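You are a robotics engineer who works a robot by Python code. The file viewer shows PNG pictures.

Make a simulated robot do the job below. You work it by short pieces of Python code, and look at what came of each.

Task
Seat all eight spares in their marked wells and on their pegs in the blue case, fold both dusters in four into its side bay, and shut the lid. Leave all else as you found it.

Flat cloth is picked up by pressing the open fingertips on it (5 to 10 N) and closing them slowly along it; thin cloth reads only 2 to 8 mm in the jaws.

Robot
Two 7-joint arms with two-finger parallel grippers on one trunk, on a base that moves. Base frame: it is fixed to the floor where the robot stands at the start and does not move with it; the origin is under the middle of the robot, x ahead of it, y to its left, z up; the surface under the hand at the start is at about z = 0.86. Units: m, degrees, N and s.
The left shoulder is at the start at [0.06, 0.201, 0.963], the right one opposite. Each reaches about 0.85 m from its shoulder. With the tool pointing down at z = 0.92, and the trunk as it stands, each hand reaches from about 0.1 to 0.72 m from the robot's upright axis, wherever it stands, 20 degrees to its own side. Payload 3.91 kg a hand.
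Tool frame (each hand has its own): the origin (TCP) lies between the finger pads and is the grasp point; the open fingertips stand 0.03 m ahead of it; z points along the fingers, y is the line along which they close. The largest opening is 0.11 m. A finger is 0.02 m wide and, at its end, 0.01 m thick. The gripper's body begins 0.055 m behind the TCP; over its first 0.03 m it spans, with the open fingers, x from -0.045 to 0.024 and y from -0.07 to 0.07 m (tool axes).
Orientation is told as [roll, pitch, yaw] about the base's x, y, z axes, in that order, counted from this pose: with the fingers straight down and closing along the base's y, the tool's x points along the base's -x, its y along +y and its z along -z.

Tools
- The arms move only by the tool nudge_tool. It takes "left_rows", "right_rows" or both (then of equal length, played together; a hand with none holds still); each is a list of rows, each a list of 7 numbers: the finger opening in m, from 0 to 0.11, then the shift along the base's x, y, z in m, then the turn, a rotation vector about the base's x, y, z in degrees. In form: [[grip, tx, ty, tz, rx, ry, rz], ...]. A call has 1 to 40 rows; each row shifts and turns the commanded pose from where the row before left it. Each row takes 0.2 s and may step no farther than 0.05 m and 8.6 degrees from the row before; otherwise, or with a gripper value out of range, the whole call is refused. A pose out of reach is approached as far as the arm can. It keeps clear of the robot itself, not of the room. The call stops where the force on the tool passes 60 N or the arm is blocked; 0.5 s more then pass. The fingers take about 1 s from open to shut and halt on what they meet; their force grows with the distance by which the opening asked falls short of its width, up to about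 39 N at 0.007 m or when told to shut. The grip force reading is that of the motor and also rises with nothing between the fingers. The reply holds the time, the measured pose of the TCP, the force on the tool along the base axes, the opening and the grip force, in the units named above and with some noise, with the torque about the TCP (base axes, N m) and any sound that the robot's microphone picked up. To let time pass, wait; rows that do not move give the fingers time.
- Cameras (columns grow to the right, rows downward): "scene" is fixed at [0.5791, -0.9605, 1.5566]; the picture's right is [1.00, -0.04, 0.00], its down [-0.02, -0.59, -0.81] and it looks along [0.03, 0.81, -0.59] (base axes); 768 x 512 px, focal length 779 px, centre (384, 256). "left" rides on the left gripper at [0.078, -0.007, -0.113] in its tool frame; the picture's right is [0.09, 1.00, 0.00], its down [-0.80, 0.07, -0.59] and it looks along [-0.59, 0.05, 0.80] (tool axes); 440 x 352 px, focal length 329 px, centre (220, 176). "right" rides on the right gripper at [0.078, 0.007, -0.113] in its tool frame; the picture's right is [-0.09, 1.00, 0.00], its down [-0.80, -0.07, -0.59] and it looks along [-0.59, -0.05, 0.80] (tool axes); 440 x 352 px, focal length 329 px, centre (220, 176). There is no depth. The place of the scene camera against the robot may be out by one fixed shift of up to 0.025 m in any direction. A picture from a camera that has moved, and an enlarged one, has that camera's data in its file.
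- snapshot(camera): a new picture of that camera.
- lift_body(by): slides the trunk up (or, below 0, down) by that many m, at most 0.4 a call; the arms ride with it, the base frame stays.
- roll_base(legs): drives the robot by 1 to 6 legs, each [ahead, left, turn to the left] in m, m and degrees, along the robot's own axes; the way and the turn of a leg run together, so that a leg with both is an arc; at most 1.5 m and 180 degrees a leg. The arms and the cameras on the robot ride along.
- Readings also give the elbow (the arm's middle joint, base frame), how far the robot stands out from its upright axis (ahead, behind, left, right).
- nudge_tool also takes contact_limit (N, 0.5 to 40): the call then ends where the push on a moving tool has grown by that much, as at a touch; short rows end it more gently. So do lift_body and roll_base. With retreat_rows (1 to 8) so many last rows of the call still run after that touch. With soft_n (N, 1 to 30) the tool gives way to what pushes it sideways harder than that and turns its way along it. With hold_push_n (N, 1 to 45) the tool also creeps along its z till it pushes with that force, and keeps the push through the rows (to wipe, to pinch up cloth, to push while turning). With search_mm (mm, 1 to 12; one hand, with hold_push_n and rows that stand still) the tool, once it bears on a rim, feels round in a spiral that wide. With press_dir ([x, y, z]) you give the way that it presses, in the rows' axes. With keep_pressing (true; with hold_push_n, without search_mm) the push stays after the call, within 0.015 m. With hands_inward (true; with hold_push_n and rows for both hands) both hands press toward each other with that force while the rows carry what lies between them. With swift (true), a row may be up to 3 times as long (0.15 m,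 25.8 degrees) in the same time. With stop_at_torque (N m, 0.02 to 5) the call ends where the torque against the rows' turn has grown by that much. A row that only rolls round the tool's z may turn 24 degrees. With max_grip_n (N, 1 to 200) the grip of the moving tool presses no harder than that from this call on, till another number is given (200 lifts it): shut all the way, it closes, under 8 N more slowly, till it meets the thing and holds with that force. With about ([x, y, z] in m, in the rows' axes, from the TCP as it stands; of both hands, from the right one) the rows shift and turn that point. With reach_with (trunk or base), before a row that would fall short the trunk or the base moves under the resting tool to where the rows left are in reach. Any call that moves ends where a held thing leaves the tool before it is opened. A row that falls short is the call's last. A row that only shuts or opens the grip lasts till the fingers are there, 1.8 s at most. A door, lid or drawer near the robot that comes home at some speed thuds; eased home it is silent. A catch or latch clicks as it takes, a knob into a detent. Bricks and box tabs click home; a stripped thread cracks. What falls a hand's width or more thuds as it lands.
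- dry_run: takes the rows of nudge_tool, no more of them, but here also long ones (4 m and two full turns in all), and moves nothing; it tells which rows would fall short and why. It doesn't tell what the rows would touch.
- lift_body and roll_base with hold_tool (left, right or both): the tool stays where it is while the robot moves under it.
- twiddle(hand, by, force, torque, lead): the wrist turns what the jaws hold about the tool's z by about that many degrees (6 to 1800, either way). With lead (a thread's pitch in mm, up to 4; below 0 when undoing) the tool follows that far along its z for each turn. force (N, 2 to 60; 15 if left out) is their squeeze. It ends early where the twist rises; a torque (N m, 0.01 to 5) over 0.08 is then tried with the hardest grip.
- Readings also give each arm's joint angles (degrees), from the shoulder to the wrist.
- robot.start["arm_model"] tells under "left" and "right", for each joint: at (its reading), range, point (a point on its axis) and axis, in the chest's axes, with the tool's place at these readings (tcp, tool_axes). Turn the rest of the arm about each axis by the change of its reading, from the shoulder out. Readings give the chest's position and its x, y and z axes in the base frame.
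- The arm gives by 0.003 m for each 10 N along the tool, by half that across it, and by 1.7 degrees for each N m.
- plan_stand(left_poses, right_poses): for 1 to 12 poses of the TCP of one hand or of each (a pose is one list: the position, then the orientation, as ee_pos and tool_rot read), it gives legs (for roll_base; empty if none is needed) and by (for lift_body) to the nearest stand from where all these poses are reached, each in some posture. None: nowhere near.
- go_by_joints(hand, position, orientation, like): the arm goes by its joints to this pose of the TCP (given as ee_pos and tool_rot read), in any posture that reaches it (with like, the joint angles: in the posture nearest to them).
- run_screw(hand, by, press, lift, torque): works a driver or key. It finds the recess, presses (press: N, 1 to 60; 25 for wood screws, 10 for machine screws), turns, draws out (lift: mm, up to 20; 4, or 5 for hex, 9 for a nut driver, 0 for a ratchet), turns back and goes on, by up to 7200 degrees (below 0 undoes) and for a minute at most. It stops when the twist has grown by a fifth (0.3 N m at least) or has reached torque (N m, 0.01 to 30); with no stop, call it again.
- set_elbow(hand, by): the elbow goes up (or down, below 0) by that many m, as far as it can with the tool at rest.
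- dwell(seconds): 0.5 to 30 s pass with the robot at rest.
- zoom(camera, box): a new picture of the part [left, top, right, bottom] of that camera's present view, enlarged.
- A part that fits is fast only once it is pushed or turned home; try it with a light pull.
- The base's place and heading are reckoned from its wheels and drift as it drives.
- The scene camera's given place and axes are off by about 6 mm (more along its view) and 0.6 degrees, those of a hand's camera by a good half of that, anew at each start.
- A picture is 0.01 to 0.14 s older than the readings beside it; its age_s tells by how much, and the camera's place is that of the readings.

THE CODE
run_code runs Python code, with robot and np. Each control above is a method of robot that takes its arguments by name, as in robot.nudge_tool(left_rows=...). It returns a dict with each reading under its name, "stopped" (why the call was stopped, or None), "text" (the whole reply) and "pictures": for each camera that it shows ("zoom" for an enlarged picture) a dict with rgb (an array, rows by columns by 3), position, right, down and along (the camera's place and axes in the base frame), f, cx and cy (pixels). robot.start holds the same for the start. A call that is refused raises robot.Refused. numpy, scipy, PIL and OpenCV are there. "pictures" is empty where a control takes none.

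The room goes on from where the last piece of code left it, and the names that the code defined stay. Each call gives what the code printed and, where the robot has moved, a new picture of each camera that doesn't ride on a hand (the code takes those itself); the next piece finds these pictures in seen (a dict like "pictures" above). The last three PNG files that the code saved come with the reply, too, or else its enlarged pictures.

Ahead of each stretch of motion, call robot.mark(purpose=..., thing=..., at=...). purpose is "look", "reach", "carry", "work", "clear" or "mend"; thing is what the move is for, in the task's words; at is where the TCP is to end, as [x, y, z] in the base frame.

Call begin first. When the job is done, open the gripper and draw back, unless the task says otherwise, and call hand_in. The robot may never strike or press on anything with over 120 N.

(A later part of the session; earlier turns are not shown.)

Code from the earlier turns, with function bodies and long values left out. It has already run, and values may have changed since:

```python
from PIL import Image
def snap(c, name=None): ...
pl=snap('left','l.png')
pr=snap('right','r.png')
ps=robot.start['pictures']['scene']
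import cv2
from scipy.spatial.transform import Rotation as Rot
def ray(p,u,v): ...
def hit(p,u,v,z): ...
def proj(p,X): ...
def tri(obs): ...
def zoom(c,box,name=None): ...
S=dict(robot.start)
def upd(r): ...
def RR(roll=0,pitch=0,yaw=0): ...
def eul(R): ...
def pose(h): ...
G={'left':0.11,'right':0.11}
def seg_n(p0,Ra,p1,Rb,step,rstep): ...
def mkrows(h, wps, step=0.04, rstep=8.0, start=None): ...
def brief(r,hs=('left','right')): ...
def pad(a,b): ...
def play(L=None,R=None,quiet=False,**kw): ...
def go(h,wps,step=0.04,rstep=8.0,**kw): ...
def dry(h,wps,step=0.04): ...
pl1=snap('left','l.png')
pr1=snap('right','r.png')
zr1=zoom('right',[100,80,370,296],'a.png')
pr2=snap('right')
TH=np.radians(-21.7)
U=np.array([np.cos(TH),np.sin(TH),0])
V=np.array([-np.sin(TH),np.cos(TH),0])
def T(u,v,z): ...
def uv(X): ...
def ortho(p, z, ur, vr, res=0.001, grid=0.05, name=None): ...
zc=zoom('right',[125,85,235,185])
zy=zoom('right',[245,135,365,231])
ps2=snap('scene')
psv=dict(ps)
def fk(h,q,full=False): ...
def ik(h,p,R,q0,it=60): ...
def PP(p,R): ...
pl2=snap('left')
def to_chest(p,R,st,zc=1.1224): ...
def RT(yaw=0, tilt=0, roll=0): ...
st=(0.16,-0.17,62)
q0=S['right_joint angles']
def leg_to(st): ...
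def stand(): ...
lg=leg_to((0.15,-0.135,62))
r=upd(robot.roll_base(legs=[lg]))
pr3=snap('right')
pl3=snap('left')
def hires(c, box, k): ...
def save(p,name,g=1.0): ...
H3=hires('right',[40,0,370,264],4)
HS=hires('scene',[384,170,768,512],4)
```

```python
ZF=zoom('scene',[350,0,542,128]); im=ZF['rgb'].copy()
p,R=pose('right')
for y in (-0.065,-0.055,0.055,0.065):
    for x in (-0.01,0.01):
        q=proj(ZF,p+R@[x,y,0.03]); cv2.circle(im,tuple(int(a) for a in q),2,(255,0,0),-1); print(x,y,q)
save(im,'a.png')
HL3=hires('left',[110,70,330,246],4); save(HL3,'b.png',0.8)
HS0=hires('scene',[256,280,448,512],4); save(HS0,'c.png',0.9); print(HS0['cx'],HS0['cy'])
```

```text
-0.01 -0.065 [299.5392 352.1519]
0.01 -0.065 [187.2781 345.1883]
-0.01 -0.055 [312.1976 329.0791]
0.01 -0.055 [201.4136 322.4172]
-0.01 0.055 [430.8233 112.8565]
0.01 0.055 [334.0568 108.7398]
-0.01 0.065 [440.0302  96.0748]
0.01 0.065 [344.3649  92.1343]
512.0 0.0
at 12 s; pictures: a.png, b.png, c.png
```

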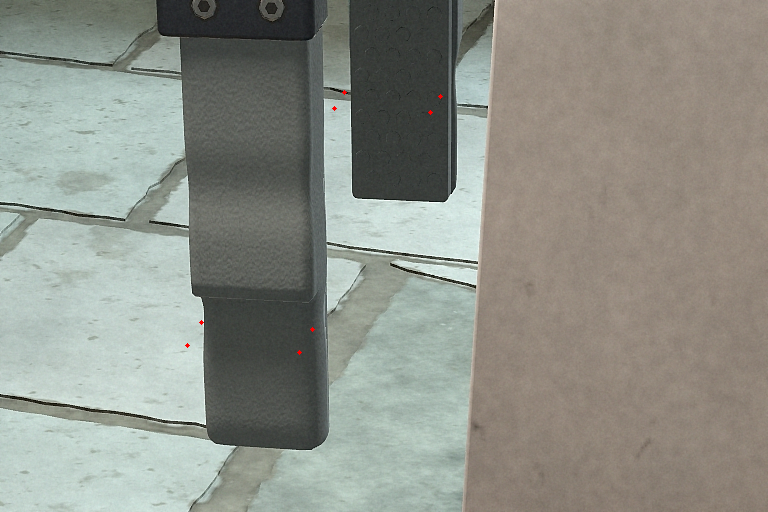

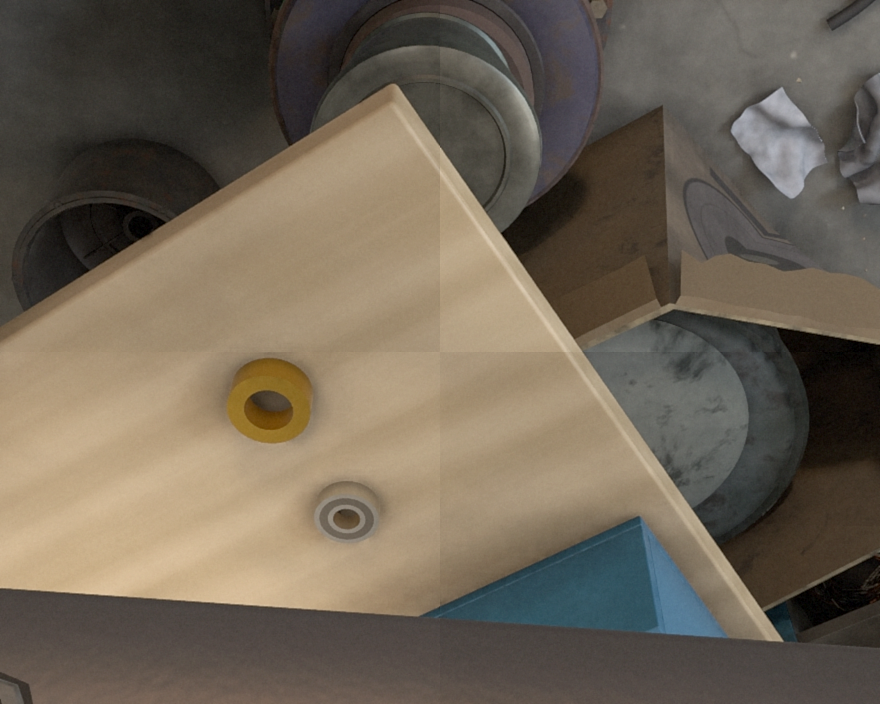

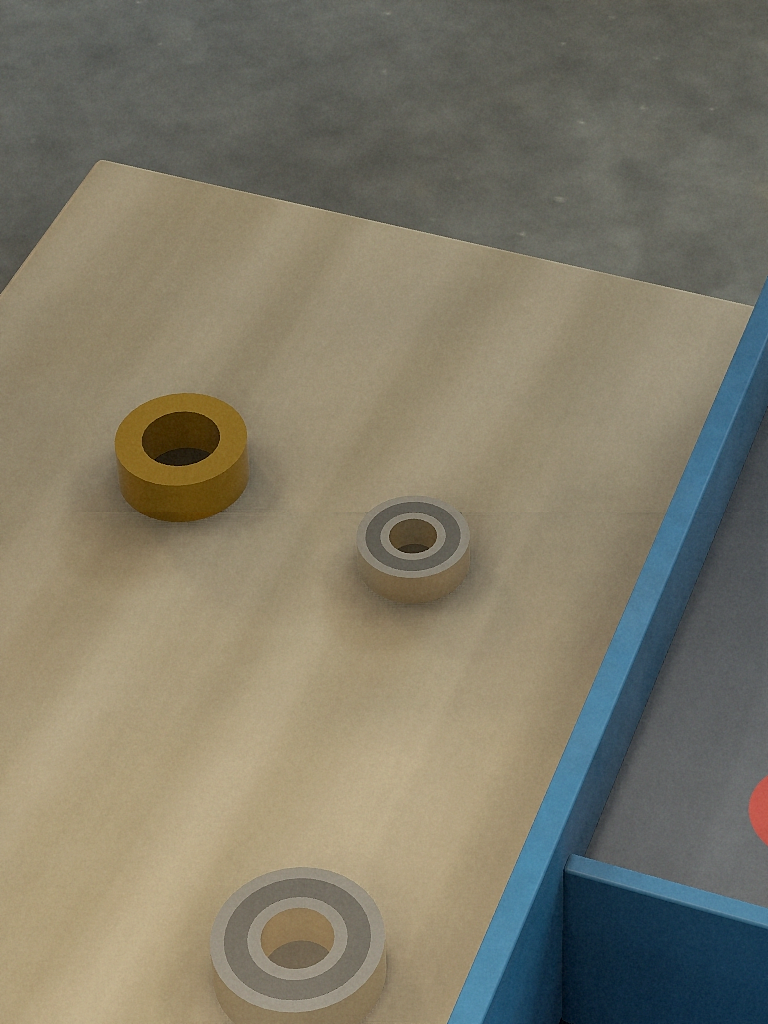

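```python
from scipy.optimize import least_squares
for p in (ps,ps2,ZF): p['cam']='scene'
for p in (pr,pr1,pr2,zr1,zc,zy): p['cam']='right'; p['st']=0
for p in (pl,pl1,pl2): p['cam']='left'; p['st']=0
pr3['cam']='right'; pl3['cam']='left'
CAL={'scene':np.zeros(6),'left':np.zeros(6),'right':np.zeros(6)}; ODO={0:np.zeros(3)}
def fix(p,cal=None,odo=None):
    cal=cal or CAL; odo=odo or ODO
    c=cal[p['cam']]; M=np.stack([p['right'],p['down'],p['along']],1)
    u_,_,vt=np.linalg.svd(M); M=u_@vt
    o=np.array(p['position'])+M@c[:3]; M=M@Rot.from_rotvec(c[3:]).as_matrix()
    if p.get('st') in odo:
        d=odo[p['st']]; Rz=Rot.from_euler('z',d[2]).as_matrix(); o=Rz@o+[d[0],d[1],0]; M=Rz@M
    q=dict(p); q.update(position=o,right=M[:,0],down=M[:,1],along=M[:,2]); return q
OBS=[] # (name,pic,u,v,sigma)
KN=[]  # (X,pic,u,v,sigma)
def add(n,*obs,s=1.5):
    for p,u,v in obs: OBS.append((n,p,u,v,s))
add('pegR',(H3,677,57),(HS,302,1274));add('pegY',(H3,838,53),(HS,358,1111));add('pegS',(H3,1003,49),(HS,408,962));add('pegB',(H3,1175,45),(HS,458,822))
add('g1',(H3,631,165),(HS,451,1430));add('g2',(H3,729,163),(HS,484,1312));add('g3',(H3,730,192),(HS,527,1322));add('g4',(H3,633,195),(HS,496,1441))
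add('f1',(H3,1097,154),(HS,588,938));add('f2',(H3,1196,152),(HS,610,854));add('f3',(H3,1191,181),(HS,650,861));add('f4',(H3,1094,184),(HS,628,947))
add('backleft_in',(H3,1204,382),(HS,921,801),s=2)
add('tab_in_r',(H3,584,858),(HS,1245,825),s=2.5);add('tab_in_l',(H3,799,853),(HS,1252,618),s=2.5);add('tab_out_r',(H3,585,871),(HS,1281,833),s=2.5);add('tab_out_l',(H3,799,866),(HS,1286,625),s=2.5)
add('tab_root_r',(H3,587,790),(HS,1187,918),s=3);add('tab_root_l',(H3,795,786),(HS,1199,707),s=3)
add('yel',(HL3,269,409),(HS0,181,438.5));add('sml',(HL3,347,518),(HS0,413,536))
add('yel',(pr1,332,75.5),(pl1,76,17.5),(pl2,287,131.5),(pl,27,46),s=0.8);add('sml',(pr1,307.5,116),(pl1,60,62),(pl2,324,147.5),s=0.8)
add('big',(HS0,297,938));add('big',(pr1,231,108),(pr,235,152),(pl2,302.3,208),s=0.8)
add('pegY',(zr1,272,176));add('pegB',(zr1,365,195));add('pegS',(zr1,319,186));add('pegR',(zr1,227,166))
add('case_fl',(HL3,640,518),(HS,305,672),s=3); OBS.pop(-2)
add('case_fl',(HL3,662,634),s=6)
OBS[:]=[o for o in OBS if o[0]!='case_fl']
add('tcorner',(HL3,394,88),(HS0,101,160),s=3)
p,R=H3['tp']
for (x,y),(u,v) in {(0.01,-0.055):(214,492),(-0.01,-0.055):(262,629),(0.01,0.055):(1180,407),(-0.01,0.055):(1159,553)}.items(): KN.append((p+R@[x,y,0.03],H3,u,v,8))
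for (x,y),(u,v) in {(0.01,-0.065):(207,443),(-0.01,-0.065):(318,450),(0.01,0.055):(353,198),(-0.01,0.055):(449,202)}.items(): KN.append((p+R@[x,y,0.03],ZF,u,v,5))
PT={}
def BA(verbose=True,extra=None):
    names=sorted({o[0] for o in OBS}); X0=[]
    for n in names: X0.append(PT[n] if n in PT else tri([(fix(p),u,v) for m,p,u,v,s in OBS if m==n])[0])
    cams=list(CAL);sts=list(ODO)
    pics={id(o[1]):o[1] for o in OBS+KN}
    def un(x):
        cal={c:x[6*i:6*i+6] for i,c in enumerate(cams)};k=6*len(cams)
        odo={s:x[k+3*i:k+3*i+3] for i,s in enumerate(sts)};k+=3*len(sts)
        return cal,odo,dict(zip(names,x[k:].reshape(-1,3)))
    def f(x):
        cal,odo,P=un(x); fx={k:fix(p,cal,odo) for k,p in pics.items()}; r=[]
        for n,p,u,v,s in OBS: r+=list((proj(fx[id(p)],P[n])-[u,v])/s)
        for X,p,u,v,s in KN: r+=list((proj(fx[id(p)],X)-[u,v])/s)
        for c in cams: r+=list(cal[c]/(np.r_[[0.015]*3,[0.01]*3] if c=='scene' else np.r_[[0.003]*3,[0.005]*3]))
        for s in sts: r+=list(odo[s]/[0.006,0.006,0.008])
        if extra: r+=list(extra(P))
        return np.array(r)
    x0=np.r_[np.concatenate([CAL[c] for c in cams]),np.concatenate([ODO[s] for s in sts]),np.ravel(X0)]
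    o=least_squares(f,x0,loss='soft_l1',x_scale=0.001)
    cal,odo,P=un(o.x);CAL.update(cal);ODO.update(odo);PT.update(P)
    r=f(o.x)
    if verbose:
        for c in cams: print(c,CAL[c][:3]*1000,np.degrees(CAL[c][3:]))
        print('odo',ODO,'rms',np.sqrt(np.mean(r**2)))
        for i,ob in enumerate(OBS+KN):
            if np.abs(r[2*i:2*i+2]).max()>2: print('  big',ob[0],ob[1]['cam'],ob[2:4],r[2*i:2*i+2])
BA()
for n,X in PT.items(): print(n,uv(X))
```

```text
scene [ -2.3984 -15.9124  -2.5742] [ 0.0882 -0.1604  0.169 ]
left [-1.0645  2.9343  2.7794] [-0.1815 -0.3311 -0.0636]
right [1.5412 0.2481 4.599 ] [-0.0425  0.4044  0.243 ]
odo {0: array([ 0.0018,  0.0014, -0.0078])} rms 0.581299726517141
  big backleft_in right (1204, 382) [0.5114 2.7485]
  big yel right (332, 75.5) [1.5339 3.5741]
backleft_in [0.9124 0.0807 0.9481]
big [ 0.6564 -0.1966  0.8744]
f1 [0.8262 0.0284 0.9122]
f2 [0.8258 0.0686 0.9117]
f3 [0.8379 0.0694 0.9115]
f4 [0.8383 0.0293 0.9116]
g1 [ 0.8271 -0.1613  0.9129]
g2 [ 0.827  -0.1215  0.9129]
g3 [ 0.8384 -0.1212  0.9132]
g4 [ 0.8387 -0.1613  0.9135]
pegB [0.7811 0.0455 0.9312]
pegR [ 0.7817 -0.1411  0.9326]
pegS [ 0.781  -0.0192  0.9319]
pegY [ 0.7815 -0.0809  0.9324]
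sml [ 0.6318 -0.0448  0.8707]
tab_in_l [ 0.963  -0.1049  1.1692]
tab_in_r [ 0.9632 -0.1741  1.1701]
tab_out_l [ 0.9698 -0.1047  1.1688]
tab_out_r [ 0.9697 -0.1742  1.17  ]
tab_root_l [ 0.9579 -0.1048  1.1435]
tab_root_r [ 0.958  -0.1743  1.1442]
tcorner [0.4499 0.1095 0.8525]
yel [ 0.5486 -0.0335  0.8749]
at 12 s; pictures: none, as the robot has not moved
```

```python
def flow(h,wps,step=0.045,rstep=8.0,blend=0.04,start=None,ease=True):
    p0,Ra=start if start else pose(h)
    P=[p0];Rs=[Ra];Gs=[G[h]];St=[]
    for w in wps:
        P.append(np.array(w[0],float) if w[0] is not None else P[-1]);Rs.append(w[1] if len(w)>1 and w[1] is not None else Rs[-1])
        Gs.append(w[2] if len(w)>2 and w[2] is not None else Gs[-1]);St.append(w[3] if len(w)>3 else step)
    N=len(wps);L=[np.linalg.norm(P[i+1]-P[i]) for i in range(N)]
    RV=[Rot.from_matrix(Rs[i+1]@Rs[i].T).as_rotvec() for i in range(N)]
    def at(s):
        i=min(int(s),N-1);t=s-i;p=P[i]+(P[i+1]-P[i])*t
        j=int(round(s))
        if 0<j<N and blend>0 and min(L[j-1],L[j])>1e-4:
            b=min(blend,0.45*L[j-1],0.45*L[j]);d=(s-j)*(L[j] if s>=j else L[j-1])
            if abs(d)<b:
                k=(d+b)/(2*b);A=P[j]+(P[j-1]-P[j])*b/L[j-1];B=P[j]+(P[j+1]-P[j])*b/L[j]
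                p=(1-k)**2*A+2*k*(1-k)*P[j]+k*k*B
        return p,Rot.from_rotvec(RV[i]*t).as_matrix()@Rs[i],i
    ss=np.linspace(0,N,60*N+1);D=[at(s) for s in ss]
    dl=[max(np.linalg.norm(D[k+1][0]-D[k][0])/St[D[k][2]],np.degrees(np.linalg.norm(RV[D[k][2]]))/60/rstep,1e-6) for k in range(len(ss)-1)]
    C=np.r_[0,np.cumsum(dl)]
    n=max(1,int(np.ceil(C[-1]+(1.0 if ease and C[-1]>2 else 0)-1e-6)));w=np.ones(n)
    if ease and C[-1]>2: w[0]=w[-1]=0.5
    cs=np.cumsum(w)/w.sum()*C[-1];rows=[];pp,Rp=p0,Ra
    for c in cs:
        p,R,i=at(float(np.interp(c,C,ss)))
        rows.append([float(Gs[i+1]),*map(float,p-pp),*map(float,np.degrees(Rot.from_matrix(R@Rp.T).as_rotvec()))]);pp,Rp=p,R
    return rows
def mv(h,wps,step=0.045,rstep=8.0,blend=0.04,check=True,tail=0,**kw):
    rows=flow(h,wps,step,rstep,blend); rows+=[[rows[-1][0],0,0,0,0,0,0]]*tail
    if check:
        t=robot.dry_run(**{h+'_rows':rows})['text']
        if 'every row is in reach' not in t: raise RuntimeError(t)
    r=play(L=rows,**kw) if h=='left' else play(R=rows,**kw)
    if not kw.get('quiet'): print('   uv',uv(r[h+'_ee_pos']))
    return r
def grip(h,g,**kw):
    rows=[[g,0,0,0,0,0,0]]
    return play(L=rows,**kw) if h=='left' else play(R=rows,**kw)
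def near(p,X,k=3,name=None):
    # one enlarged picture centred on X
    c=p; W,H=(768,512) if c=='scene' else (440,352)
    b=snap(c); b['cam']=c; u,v=proj(fix(b),X); w,hh=W/k,H/k
    x0=float(np.clip(u-w/2,0,W-w));y0=float(np.clip(v-hh/2,0,H-hh))
    z=zoom(c,[x0,y0,x0+w,y0+hh]); z['cam']=c
    if c!='scene': z['tp']=pose(c)
    if name: save(z,name)
    return z
from scipy.ndimage import map_coordinates,gaussian_filter
def circ(p,C,r,tol=0.002,ang=(0,360),Rm=None,draw=None,it=3,fixr=False):
    # fit a circle lying in the plane through C (normal = z or Rm[:,2]); returns centre, radius, rms
    q=fix(p);img=gaussian_filter(p['rgb'].astype(float),(0.8,0.8,0));C=np.array(C,float)
    e1,e2=(U,V) if Rm is None else (Rm[:,0],Rm[:,1])
    angs=ang if isinstance(ang,list) else [ang]
    a=np.radians(np.concatenate([np.arange(x,y,4) for x,y in angs]));dirs=np.cos(a)[:,None]*e1+np.sin(a)[:,None]*e2
    for k in range(it):
        t=tol/(1.6**k);rr=np.linspace(r-t,r+t,61)
        px=proj(q,C+dirs[:,None,:]*rr[None,:,None])-0.5
        val=np.stack([map_coordinates(img[...,c],[px[...,1],px[...,0]],order=1,mode='nearest') for c in range(3)],-1)
        g=np.linalg.norm(np.gradient(val,axis=1),axis=-1);i=g[:,2:-2].argmax(1)+2;re=rr[i];w=np.sqrt(np.minimum(g.max(1)/np.median(g.max(1)),1.0))
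        xy=np.stack([np.cos(a),np.sin(a)],1)*re[:,None]
        o=least_squares(lambda x:np.r_[w*(np.linalg.norm(xy-x[:2],axis=1)-(r if fixr else x[2])),1e-3*(x[2]-r)],[0,0,r],loss='cauchy',f_scale=0.0002,x_scale=0.001)
        C=C+o.x[0]*e1+o.x[1]*e2;r=r if fixr else o.x[2]
    if draw is not None:
        aa=np.linspace(0,2*np.pi,49)
        for x,y in proj(q,C+r*(np.cos(aa)[:,None]*e1+np.sin(aa)[:,None]*e2))-0.5: cv2.circle(draw,(int(round(x)),int(round(y))),1,(255,0,255),-1)
    return C,r,float(np.median(np.abs(o.fun[:-1])))
im=HS0['rgb'].copy()
for n,rs in (('yel',(0.0225,0.013)),('sml',(0.0175,0.0075)),('big',(0.0235,0.01))):
    for r_ in rs:
        C,rr,e=circ(HS0,PT[n],r_,0.0015,draw=im); print(n,uv(C),round(rr,5),round(e,5))
save(im,'c.png')
robot.mark(purpose='reach',thing='yellow roll (spare)',at=[*PT['yel'][:2],0.889])
mv('right',[(T(0.56,-0.04,1.02),RT(85),0.07),([*PT['yel'][:2],0.95],RT(90))])
A1=hires('right',[110,0,330,264],4); save(A1,'a.png',0.8)
```

```text
yel [ 0.5486 -0.0333  0.8749] 0.0209 9e-05
yel [ 0.5486 -0.0333  0.8749] 0.01231 7e-05
sml [ 0.6318 -0.0449  0.8707] 0.01743 7e-05
sml [ 0.6318 -0.0449  0.8707] 0.00737 6e-05
big [ 0.6566 -0.1966  0.8744] 0.02339 5e-05
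big [ 0.6566 -0.1966  0.8744] 0.00986 5e-05
t 14.8 stopped: None
  right [0.4966, -0.2347, 0.9502] [0.0, -0.1, 68.4] F [-0.1, 0.3, 0.1] M [-0.04, -0.02, 0.02] w 0.07 gf 0.1 q [-13.7, 14.1, -38.9, 136.6, -22.3, 25.7, -32.0]
  > right joints allow a turn about the tool's z of: [290.0, -160.0]
   uv [ 0.5482 -0.0345  0.9502]
at 15 s; pictures: scene, c.png, a.png
```

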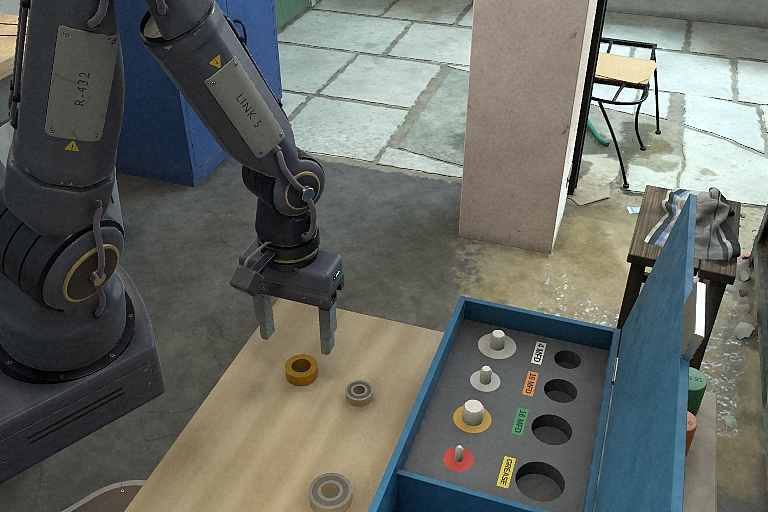

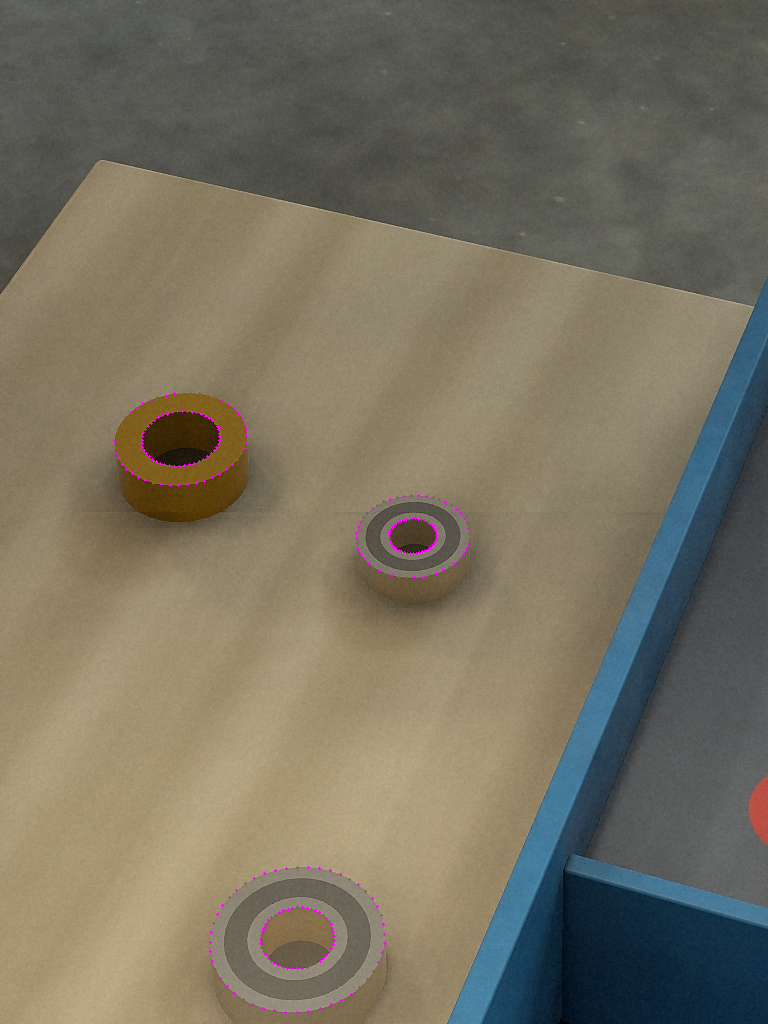

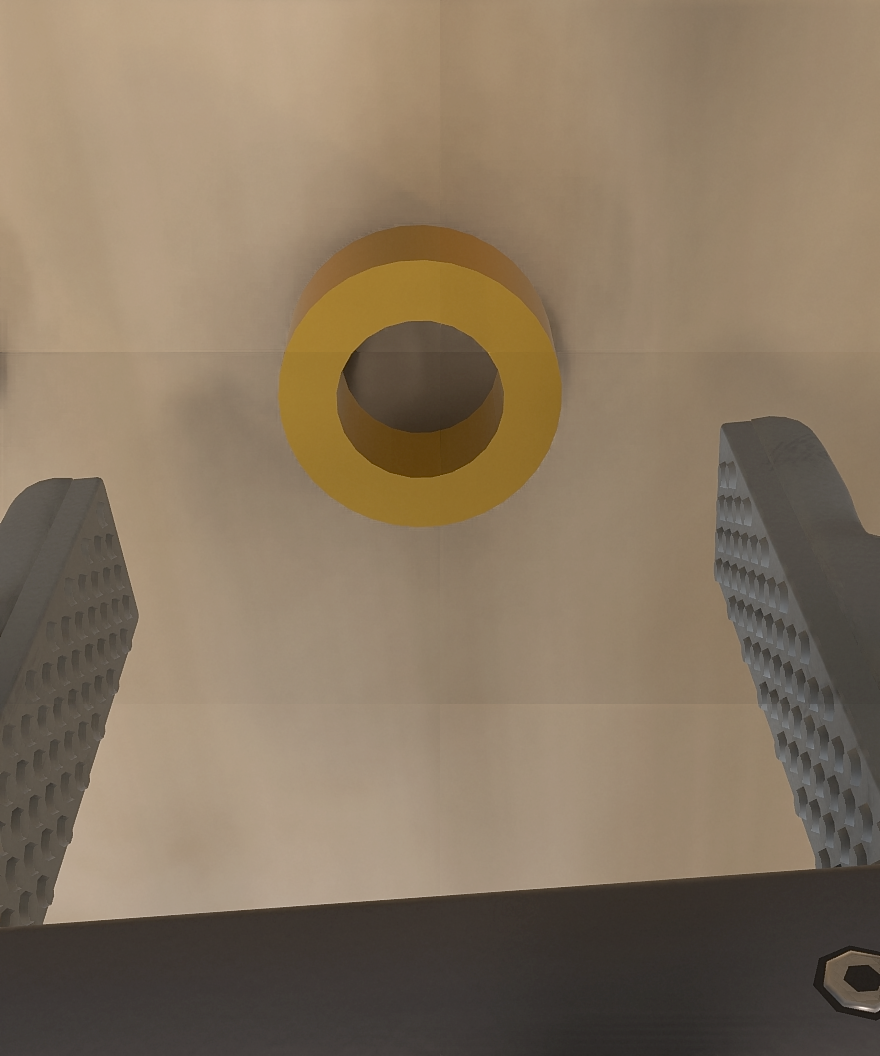

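```python
ZT=0.86
def addcirc(n,p,r,s=1.0,tol=0.003,ang=(0,360),show=None,C=None):
    im=p['rgb'].copy() if show else None
    C,rr,e=circ(p,PT[n] if C is None else C,r,tol,ang,draw=im); u,v=proj(fix(p),C); OBS.append((n,p,u,v,s))
    if show: save(im,show,0.8)
    print(n,uv(C),'r',round(rr,5),'e',round(e,5)); return C,rr
addcirc('yel',A1,0.0123,s=2)
print(circ(A1,PT['yel'],0.0209,0.002))
p,R=A1['tp']
for (x,y),(u,v) in {(0.01,-0.035):(102,477),(-0.01,-0.035):(139,616),(0.01,0.035):(721,423),(-0.01,0.035):(714,571)}.items(): KN.append((p+R@[x,y,0.03],A1,u,v,8))
BA()
for n in ('yel','sml','big','pegY','pegS','pegB','pegR'): print(n,uv(PT[n]))
print(circ(A1,PT['yel'],0.0209,0.002),circ(HS0,PT['yel'],0.0209,0.002))
for X,p_,u,v,s in KN: print(p_['cam'],proj(fix(p_),X)-[u,v])
```

```text
yel [ 0.5482 -0.0296  0.8749] r 0.01241 e 3e-05
(array([ 0.4958, -0.2343,  0.8749]), np.float64(0.020807403767841706), 0.00017070590459407155)
scene [ -2.3805 -13.3126  -0.6751] [ 0.3767 -0.1497  0.1537]
left [-0.9021  2.268   5.1868] [-0.1345 -0.2309 -0.1303]
right [ 0.6772 -0.0252  4.6341] [-0.021   0.6539  0.4127]
odo {0: array([ 0.0024,  0.0021, -0.008 ])} rms 0.6128549864893161
  big backleft_in right (1204, 382) [0.5103 2.6697]
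  big yel right (332, 75.5) [1.6417 3.6954]
yel [ 0.548  -0.0305  0.876 ]
sml [ 0.631  -0.0419  0.8714]
big [ 0.6558 -0.1939  0.8748]
pegY [ 0.7808 -0.079   0.9334]
pegS [ 0.7803 -0.0173  0.9332]
pegB [0.7804 0.0473 0.9328]
pegR [ 0.7811 -0.1391  0.9333]
(array([ 0.4979, -0.2309,  0.876 ]), np.float64(0.020886956497903102), 2.670342760457968e-05) (array([ 0.4979, -0.231 ,  0.876 ]), np.float64(0.0209310585722935), 7.731781975882411e-05)
right [ 5.3173 -2.1267]
right [7.2116 3.8568]
right [-5.505   0.6086]
right [-3.8514  7.7135]
scene [0.3606 0.421 ]
scene [1.5093 0.7011]
scene [-1.942  -1.8606]
scene [-1.3056 -1.5794]
right [ 3.9888 -3.8762]
right [5.1694 2.307 ]
right [-6.747  -2.7765]
right [-5.5844  0.8943]
at 15 s; pictures: none, as the robot has not moved
```

```python
def down_grasp(h,X,z,R,g0,n=20):
    mv(h,[([X[0],X[1],z],R,g0,0.03)],quiet=True)
    r=grip(h,0.0,max_grip_n=n); print('   uv',uv(r[h+'_ee_pos'])); return r
down_grasp('right',PT['yel'],0.8925,RT(90),0.06)
assert 0.035<S['right_width']<0.046
B1=near('right',PT['yel'],3,'b.png')
C,rr,e=circ(B1,PT['yel'],0.0124,0.002); p,R=pose('right'); print(uv(C),rr,e,'in tool',R.T@(C-p)); held=R.T@(C-p)
robot.mark(purpose='carry',thing='yellow roll onto the yellow peg',at=[*PT['pegY'][:2],0.945])
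mv('right',[(T(0.57,-0.035,1.015),None),(T(0.77,-0.077,1.015),None),([*PT['pegY'][:2],0.982],RT(90),None,0.025)],blend=0.06)
A2=hires('right',[0,0,440,264],4); save(A2,'a.png',0.8)
```

```text
t 17.8 stopped: None
  right [0.4995, -0.2309, 0.8925] [0.3, 0.1, 68.4] F [-0.2, 0.1, 0.0] M [-0.01, -0.02, 0.0] w 0.0415 gf 19.2 q [-2.7, 28.3, -32.1, 135.9, -17.2, 11.6, -36.3]
  > right joints allow a turn about the tool's z of: [290.0, -180.0]
   uv [ 0.5495 -0.0298  0.8925]
[ 0.5493 -0.0313  0.876 ] 0.012292323985355125 2.7469817673745137e-05 in tool [0.0014 0.0001 0.0165]
t 20.8 stopped: None
  right [0.6961, -0.3621, 0.9818] [-0.2, -0.2, 68.0] F [0.0, -0.1, -1.2] M [0.01, 0.01, 0.0] w 0.0415 gf 19.5 q [17.9, 25.2, -36.6, 95.1, 2.8, 48.3, -78.8]
  > right joints allow a turn about the tool's z of: [290.0, -110.0]
   uv [ 0.7807 -0.0791  0.9818]
at 21 s; pictures: scene, b.png, a.png
```

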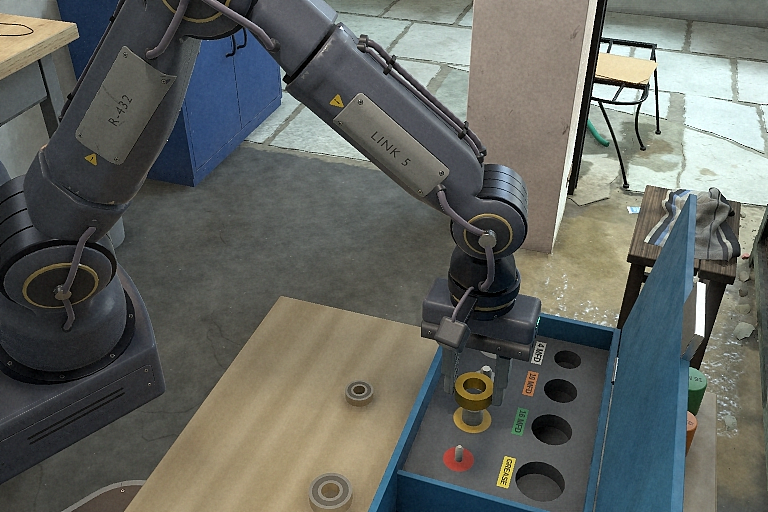

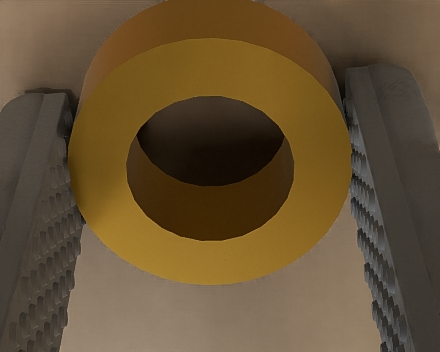

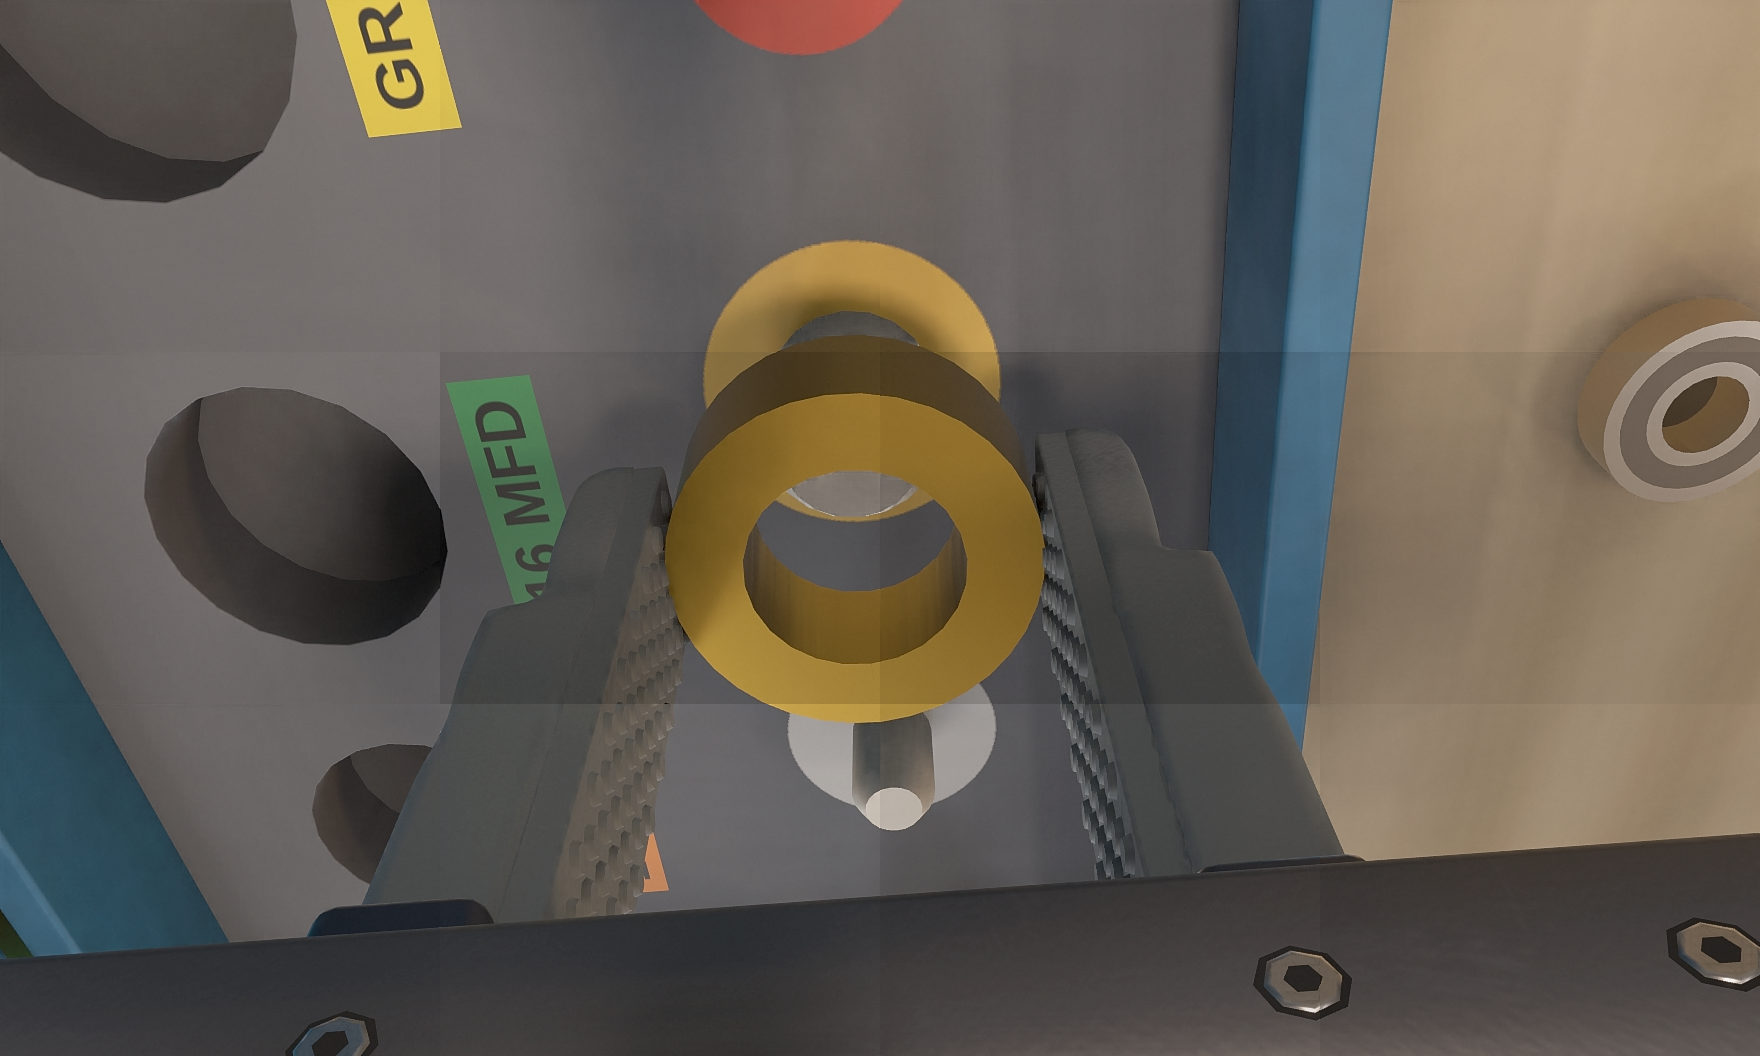

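```python
add('pegS',(A2,894,808.5));add('g2',(A2,461.5,127.5));add('g3',(A2,369,137))
add('m1',(A2,529,375),(H3,810,161),(HS,509,1221));add('m2',(A2,446.5,382),(H3,810,191),(HS,553,1231))
addcirc('sml',A2,0.0074,s=2,tol=0.0015,ang=(0,360))
ZFm=0.9135
for n,(u,v),r in (('wG',(683,261),0.0245),('w16',(855,257),0.0215),('w10',(1000,254),0.0185),('w4',(1129,251),0.0155)):
    PT[n]=hit(fix(H3),u,v,ZFm)
    addcirc(n,H3,r,tol=0.0015);addcirc(n,HS,r,tol=0.0015)
addcirc('w16',A2,0.0215,s=2,tol=0.0015)
for n,pg,r in (('dY','pegY',0.022),('dS','pegS',0.0185),('dB','pegB',0.0245),('dR','pegR',0.0165)):
    PT[n]=np.r_[PT[pg][:2],ZFm]; addcirc(n,HS,r,tol=0.0015); addcirc(n,H3,r,tol=0.0015,ang=(-120,120))
addcirc('dY',A2,0.022,s=2,tol=0.0015,ang=(-170,-10))
OBS[:]=[o for o in OBS if not(o[0]=='yel' and o[1] is pr1)]
BA()
for n in ('sml','big','pegY','dY','pegS','dS','pegB','dB','pegR','dR','wG','w16','w10','w4','g1','f2','backleft_in','tab_in_r','tab_out_l'): print(n,uv(PT[n]))
def inhand(h,pic,zt,r,tol=0.002,ang=(0,360),show=None,off=(0,0)):
    p,R=pic['tp']; im=pic['rgb'].copy()
    C,rr,e=circ(pic,p+R@[off[0],off[1],zt],r,tol,ang,Rm=R,draw=im)
    if show: save(im,show,0.8)
    o=R.T@(C-p); print('in tool',o,'r',round(rr,5),'e',round(e,5)); return o
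held=inhand('right',A2,0.0165,0.0123)
```

```text
sml [ 0.6318 -0.042   0.8714] r 0.00736 e 4e-05
wG [ 0.8669 -0.139   0.9135] r 0.02498 e 9e-05
wG [ 0.8669 -0.1392  0.9135] r 0.02496 e 7e-05
w16 [ 0.8666 -0.0661  0.9135] r 0.022 e 8e-05
w16 [ 0.8667 -0.0664  0.9135] r 0.022 e 9e-05
w10 [ 0.8662 -0.0042  0.9135] r 0.01898 e 7e-05
w10 [ 0.8665 -0.0046  0.9135] r 0.01904 e 6e-05
w4 [0.866  0.0508 0.9135] r 0.01603 e 9e-05
w4 [0.8663 0.0503 0.9135] r 0.01606 e 8e-05
w16 [ 0.867  -0.0663  0.9135] r 0.02196 e 7e-05
dY [ 0.7808 -0.0794  0.9135] r 0.02104 e 5e-05
dY [ 0.7808 -0.0796  0.9135] r 0.02108 e 5e-05
dS [ 0.7806 -0.0174  0.9135] r 0.01766 e 6e-05
dS [ 0.7806 -0.0175  0.9135] r 0.01769 e 6e-05
dB [0.7804 0.0463 0.9135] r 0.02352 e 6e-05
dB [0.7801 0.0463 0.9135] r 0.02359 e 9e-05
dR [ 0.781  -0.1392  0.9135] r 0.01606 e 6e-05
dR [ 0.7811 -0.1396  0.9135] r 0.0161 e 6e-05
dY [ 0.7814 -0.0796  0.9135] r 0.02101 e 3e-05
scene [ -2.4622 -13.2205  -1.3052] [ 0.37   -0.1345  0.1322]
left [-0.9848  2.0606  6.4654] [-0.1094 -0.1949 -0.1636]
right [ 0.9207 -0.1184  4.5613] [-0.0572  0.6289  0.4174]
odo {0: array([ 0.0018,  0.0015, -0.0073])} rms 0.4779660162100584
  big backleft_in right (1204, 382) [0.5101 2.6601]
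sml [ 0.6311 -0.0415  0.8706]
big [ 0.656  -0.1939  0.8742]
pegY [ 0.7811 -0.0789  0.933 ]
dY [ 0.7812 -0.0795  0.9134]
pegS [ 0.7809 -0.0172  0.9327]
dS [ 0.7809 -0.0174  0.9133]
pegB [0.7807 0.0474 0.9325]
dB [0.7806 0.0465 0.913 ]
pegR [ 0.7814 -0.1391  0.9329]
dR [ 0.7813 -0.1395  0.9135]
wG [ 0.8674 -0.139   0.913 ]
w16 [ 0.8671 -0.066   0.9129]
w10 [ 0.8669 -0.0039  0.9127]
w4 [0.8667 0.0511 0.9126]
g1 [ 0.8267 -0.1592  0.9132]
f2 [0.8254 0.0705 0.9131]
backleft_in [0.9119 0.0825 0.9495]
tab_in_r [ 0.9629 -0.1731  1.1699]
tab_out_l [ 0.9694 -0.1038  1.1689]
in tool [0.0015 0.0004 0.0165] r 0.01231 e 3e-05
at 21 s; pictures: none, as the robot has not moved
```

```python
def seat(h,X,held,R,z_above,z_end,lim=8):
    o=R@np.array([held[0],held[1],held[2]]); xy=np.array(X[:2])-o[:2]
    r=mv(h,[([*xy,z_above],R,None,0.006),([*xy,z_end],R,None,0.006)],blend=0.0,contact_limit=lim)
    return r
PEG={k:(PT['peg'+k]+PT['d'+k])/2 for k in 'YSBR'}
r=seat('right',PEG['Y'],held,RT(90),0.972,0.9425)
z=near('scene',PEG['Y'],6,'a.png'); z=near('right',PEG['Y'],2,'b.png')
```

```text
t 23.4 stopped: stopped in row 8 (right hand): the force on the tool changed by as much as was asked; the commanded pose now lies on the row's line, as far along as the tool got
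  right [0.6975, -0.361, 0.9464] [-0.1, -0.2, 68.5] F [-0.4, 0.0, 0.7] M [0.01, 0.0, -0.01] w 0.0415 gf 19.3 q [20.1, 30.0, -36.1, 95.5, 6.7, 43.7, -82.2]
  > right joints allow a turn about the tool's z of: [290.0, -120.0] | stopped in row 8 (right hand): the force on the tool changed by as much as was asked; the commanded pose now lies on the row's line, as far along as the tool got
   uv [ 0.7815 -0.0775  0.9464]
at 23 s; pictures: scene, a.png, b.png
```

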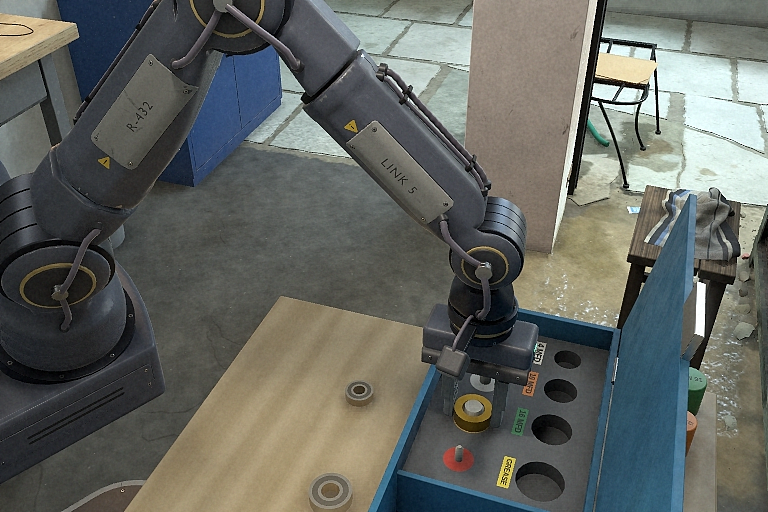

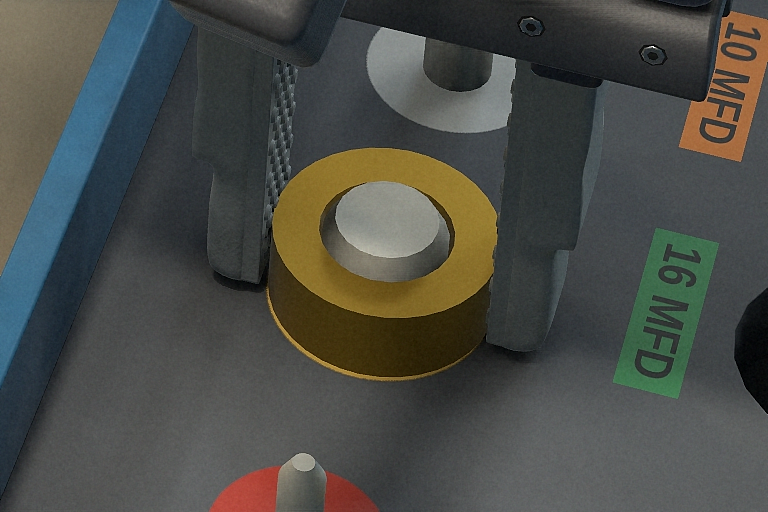

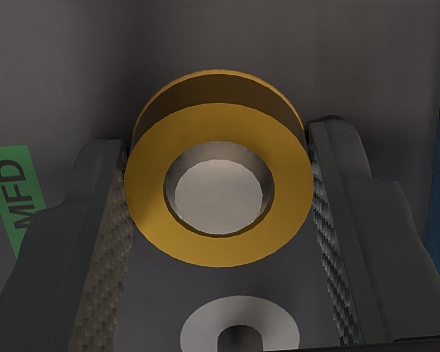

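```python
def P3(X,z): return np.array([X[0],X[1],z])
robot.mark(purpose='clear',thing='yellow roll',at=P3(PEG['Y'],1.0).tolist())
grip('right',0.052,quiet=True)
robot.mark(purpose='reach',thing='small bearing (spare)',at=P3(PT['sml'],0.8915).tolist())
p,R=pose('right')
mv('right',[(P3(p,1.01),None),(P3(PT['sml']+0.012*U,1.01),None),(P3(PT['sml'],0.925),RT(90))],blend=0.035)
z=near('right',PT['sml'],3); C,rr=addcirc('sml',z,0.0074,s=1.5,tol=0.002)
down_grasp('right',C,0.8915,RT(90),0.052)
assert 0.03<S['right_width']<0.038
robot.mark(purpose='carry',thing='small bearing onto its peg',at=P3(PEG['S'],0.9445).tolist())
p,R=pose('right')
mv('right',[(P3(p,1.01),None),(P3(PEG['S'],1.01),None),(P3(PEG['S'],0.975),RT(90),None,0.025)],blend=0.04)
A3=hires('right',[110,0,330,264],4)
held=inhand('right',A3,0.0205,0.0074,show='a.png')
```

```text
t 26.3 stopped: None
  right [0.5706, -0.2717, 0.9252] [0.0, 0.0, 68.4] F [-0.1, 0.0, -0.1] M [-0.01, -0.02, -0.01] w 0.0524 gf 0.0 q [2.7, 23.0, -36.5, 123.9, -6.6, 25.4, -57.8]
  > right joints allow a turn about the tool's z of: [300.0, -150.0]
   uv [ 0.6306 -0.0415  0.9252]
sml [ 0.6311 -0.0413  0.8706] r 0.00738 e 3e-05
t 28.5 stopped: None
  right [0.5715, -0.2716, 0.8914] [0.3, 0.2, 67.9] F [-0.3, 0.5, 2.0] M [-0.02, 0.04, 0.0] w 0.0333 gf 17.2 q [8.7, 29.1, -32.1, 123.3, -3.6, 19.8, -60.0]
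  > right joints allow a turn about the tool's z of: [300.0, -160.0]
   uv [ 0.6314 -0.041   0.8914]
t 30.5 stopped: None
  right [0.7193, -0.3049, 0.9747] [-0.2, 0.1, 68.5] F [-0.1, 0.1, -0.6] M [0.01, 0.0, 0.01] w 0.0333 gf 17.6 q [12.3, 30.8, -36.2, 90.8, 3.7, 49.4, -72.3]
  > right joints allow a turn about the tool's z of: [280.0, -120.0]
   uv [ 0.7811 -0.0173  0.9747]
in tool [-0.0002  0.0003  0.0205] r 0.00735 e 3e-05
at 31 s; pictures: scene, a.png
```

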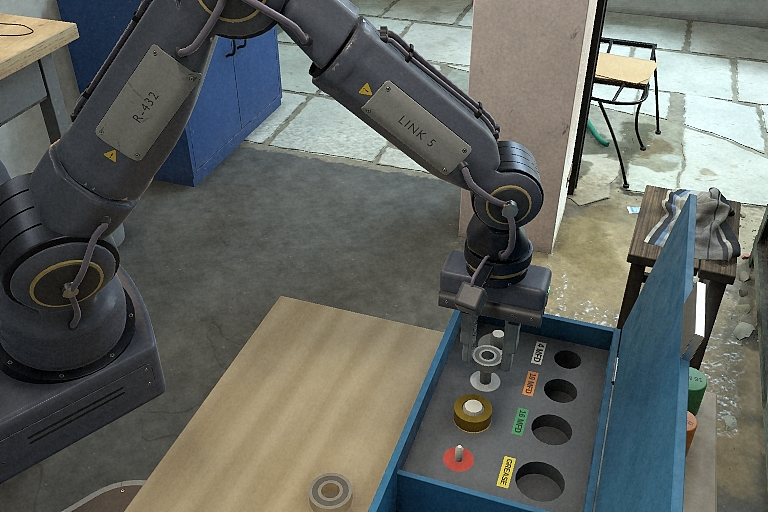

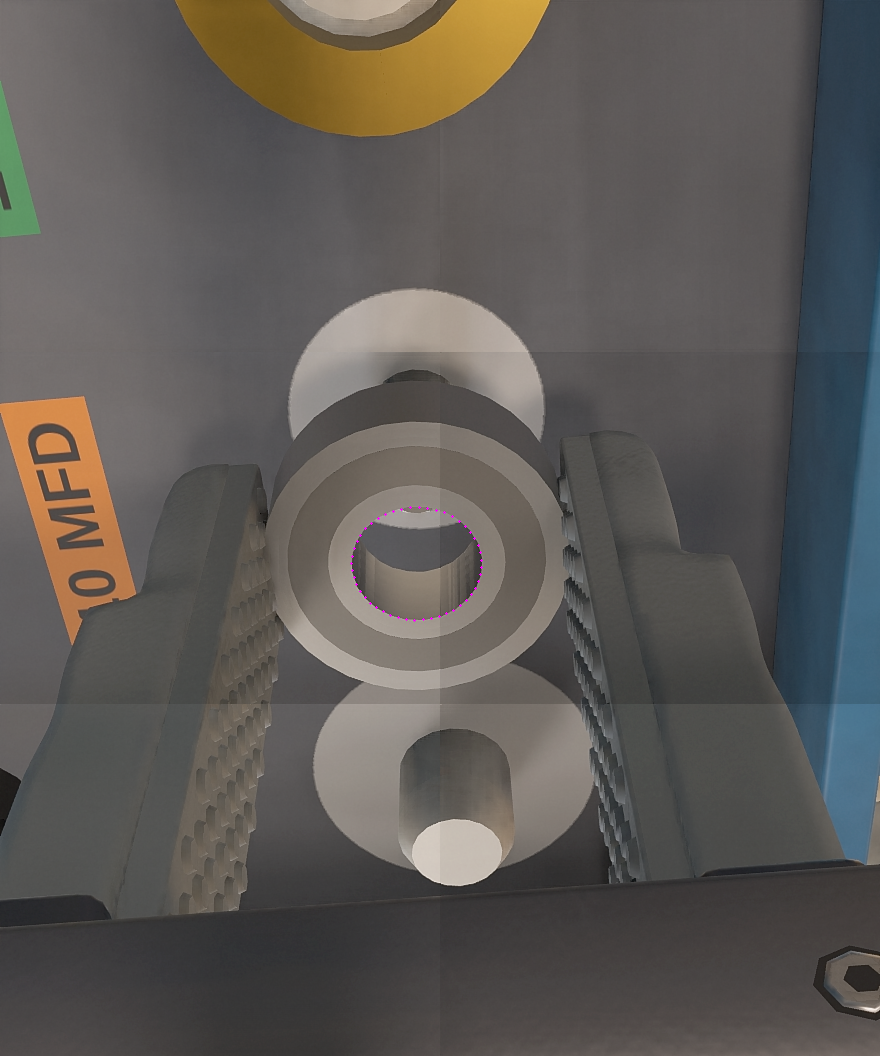

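```python
C,rr=addcirc('dS',A3,0.0176,s=2,tol=0.0012,ang=(-175,-5)); add('pegB',(A3,457,852.5)); print(uv(hit(fix(A3),457,852.5,0.9328)))
r=seat('right',(C+PEG['S'])/2,held,RT(90),0.969,0.9415)
z=near('scene',PEG['S'],6,'a.png')
```

```text
dS [ 0.781  -0.017   0.9133] r 0.01766 e 2e-05
[0.7807 0.047  0.9328]
t 32.9 stopped: stopped in row 7 (right hand): the force on the tool changed by as much as was asked; the commanded pose now lies on the row's line, as far along as the tool got
  right [0.7202, -0.3051, 0.9453] [-0.1, 0.1, 68.5] F [-0.4, 0.0, 0.6] M [0.02, 0.03, 0.01] w 0.0333 gf 17.9 q [14.9, 34.1, -34.5, 91.2, 5.2, 45.7, -73.4]
  > right joints allow a turn about the tool's z of: [280.0, -130.0] | stopped in row 7 (right hand): the force on the tool changed by as much as was asked; the commanded pose now lies on the row's line, as far along as the tool got
   uv [ 0.782  -0.0172  0.9453]
at 33 s; pictures: scene, a.png
```

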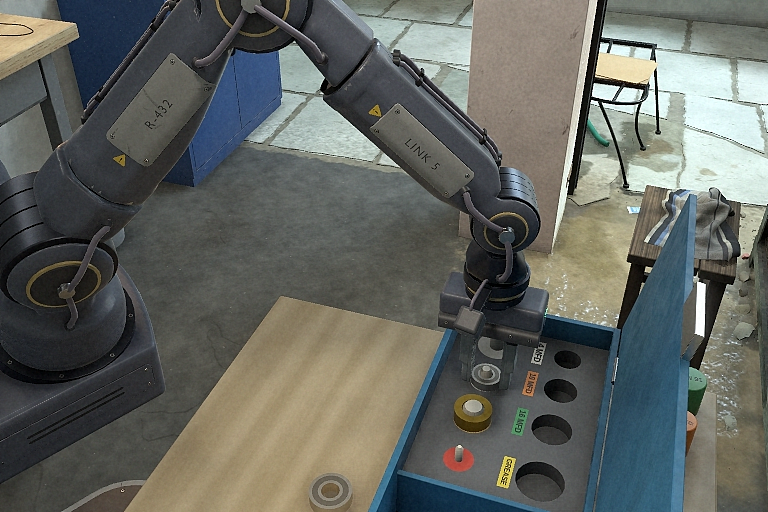

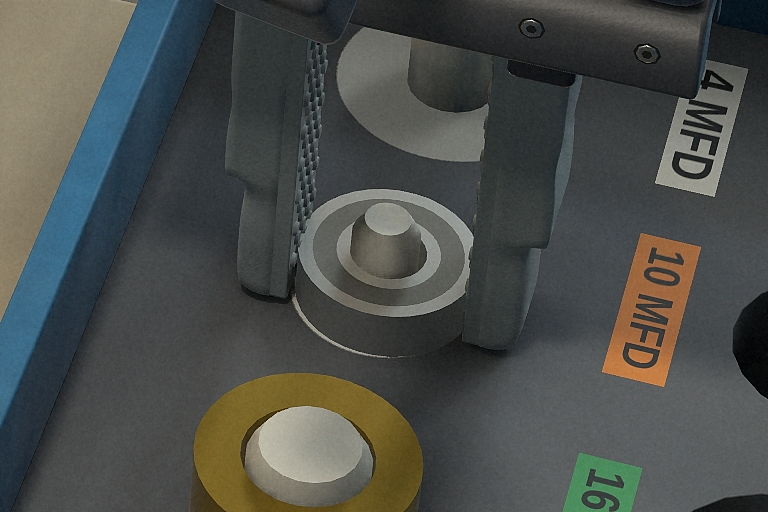

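```python
robot.mark(purpose='clear',thing='small bearing',at=P3(PEG['S'],1.0).tolist())
grip('right',0.044,quiet=True)
robot.mark(purpose='reach',thing='large bearing (spare)',at=P3(PT['big'],0.892).tolist())
p,R=pose('right')
mv('right',[(P3(p,1.0),None),(P3(PT['big']+0.012*V,1.01),RT(6),0.066),(P3(PT['big'],0.935),RT(0))],blend=0.03)
z=near('right',PT['big'],3); C,rr=addcirc('big',z,0.0099,s=1.5,tol=0.002)
print('front wall',uv(hit(fix(HS),305,672,0.949)),uv(hit(fix(HS),0,1385,0.949)))
assert np.linalg.norm(C-PT['big'])<0.004
down_grasp('right',C,0.892,RT(0),0.066)
assert 0.042<S['right_width']<0.05
robot.mark(purpose='carry',thing='large bearing onto its peg',at=P3(PEG['B'],0.945).tolist())
p,R=pose('right')
mv('right',[(P3(p,1.01),RT(5)),(P3(PEG['B'],1.015),RT(88)),(P3(PEG['B'],0.975),RT(90),None,0.025)],blend=0.04)
A4=hires('right',[110,0,330,264],4)
held=inhand('right',A4,0.018,0.0099,show='a.png')
```

```text
t 37.1 stopped: None
  right [0.5376, -0.4237, 0.9345] [-0.1, -0.1, -21.8] F [0.0, 0.0, 0.0] M [-0.01, -0.01, 0.0] w 0.0663 gf 0.0 q [14.9, 16.9, -55.3, 125.1, 13.2, 26.8, -15.3]
  > right joints allow a turn about the tool's z of: [240.0, -190.0]
   uv [ 0.6562 -0.1949  0.9345]
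big [ 0.6558 -0.1935  0.8742] r 0.00983 e 3e-05
front wall [0.7222 0.0826 0.949 ] [ 0.7233 -0.2105  0.949 ]
t 39.4 stopped: None
  right [0.5377, -0.4217, 0.8927] [-0.1, -0.3, -21.6] F [0.3, 0.1, -0.1] M [-0.03, 0.01, 0.01] w 0.0459 gf 17.5 q [28.2, 23.5, -42.6, 125.2, 23.2, 19.3, -24.4]
  > right joints allow a turn about the tool's z of: [240.0, -230.0]
   uv [ 0.6555 -0.193   0.8927]
t 43.0 stopped: None
  right [0.7435, -0.2447, 0.9751] [0.2, 0.2, 68.1] F [0.0, 0.0, -1.2] M [0.0, 0.0, 0.01] w 0.0457 gf 16.8 q [9.1, 36.1, -33.1, 83.6, 3.0, 53.3, -64.1]
  > right joints allow a turn about the tool's z of: [270.0, -130.0]
   uv [0.7813 0.0475 0.9751]
in tool [0.0001 0.0003 0.018 ] r 0.00979 e 3e-05
at 43 s; pictures: scene, a.png
```

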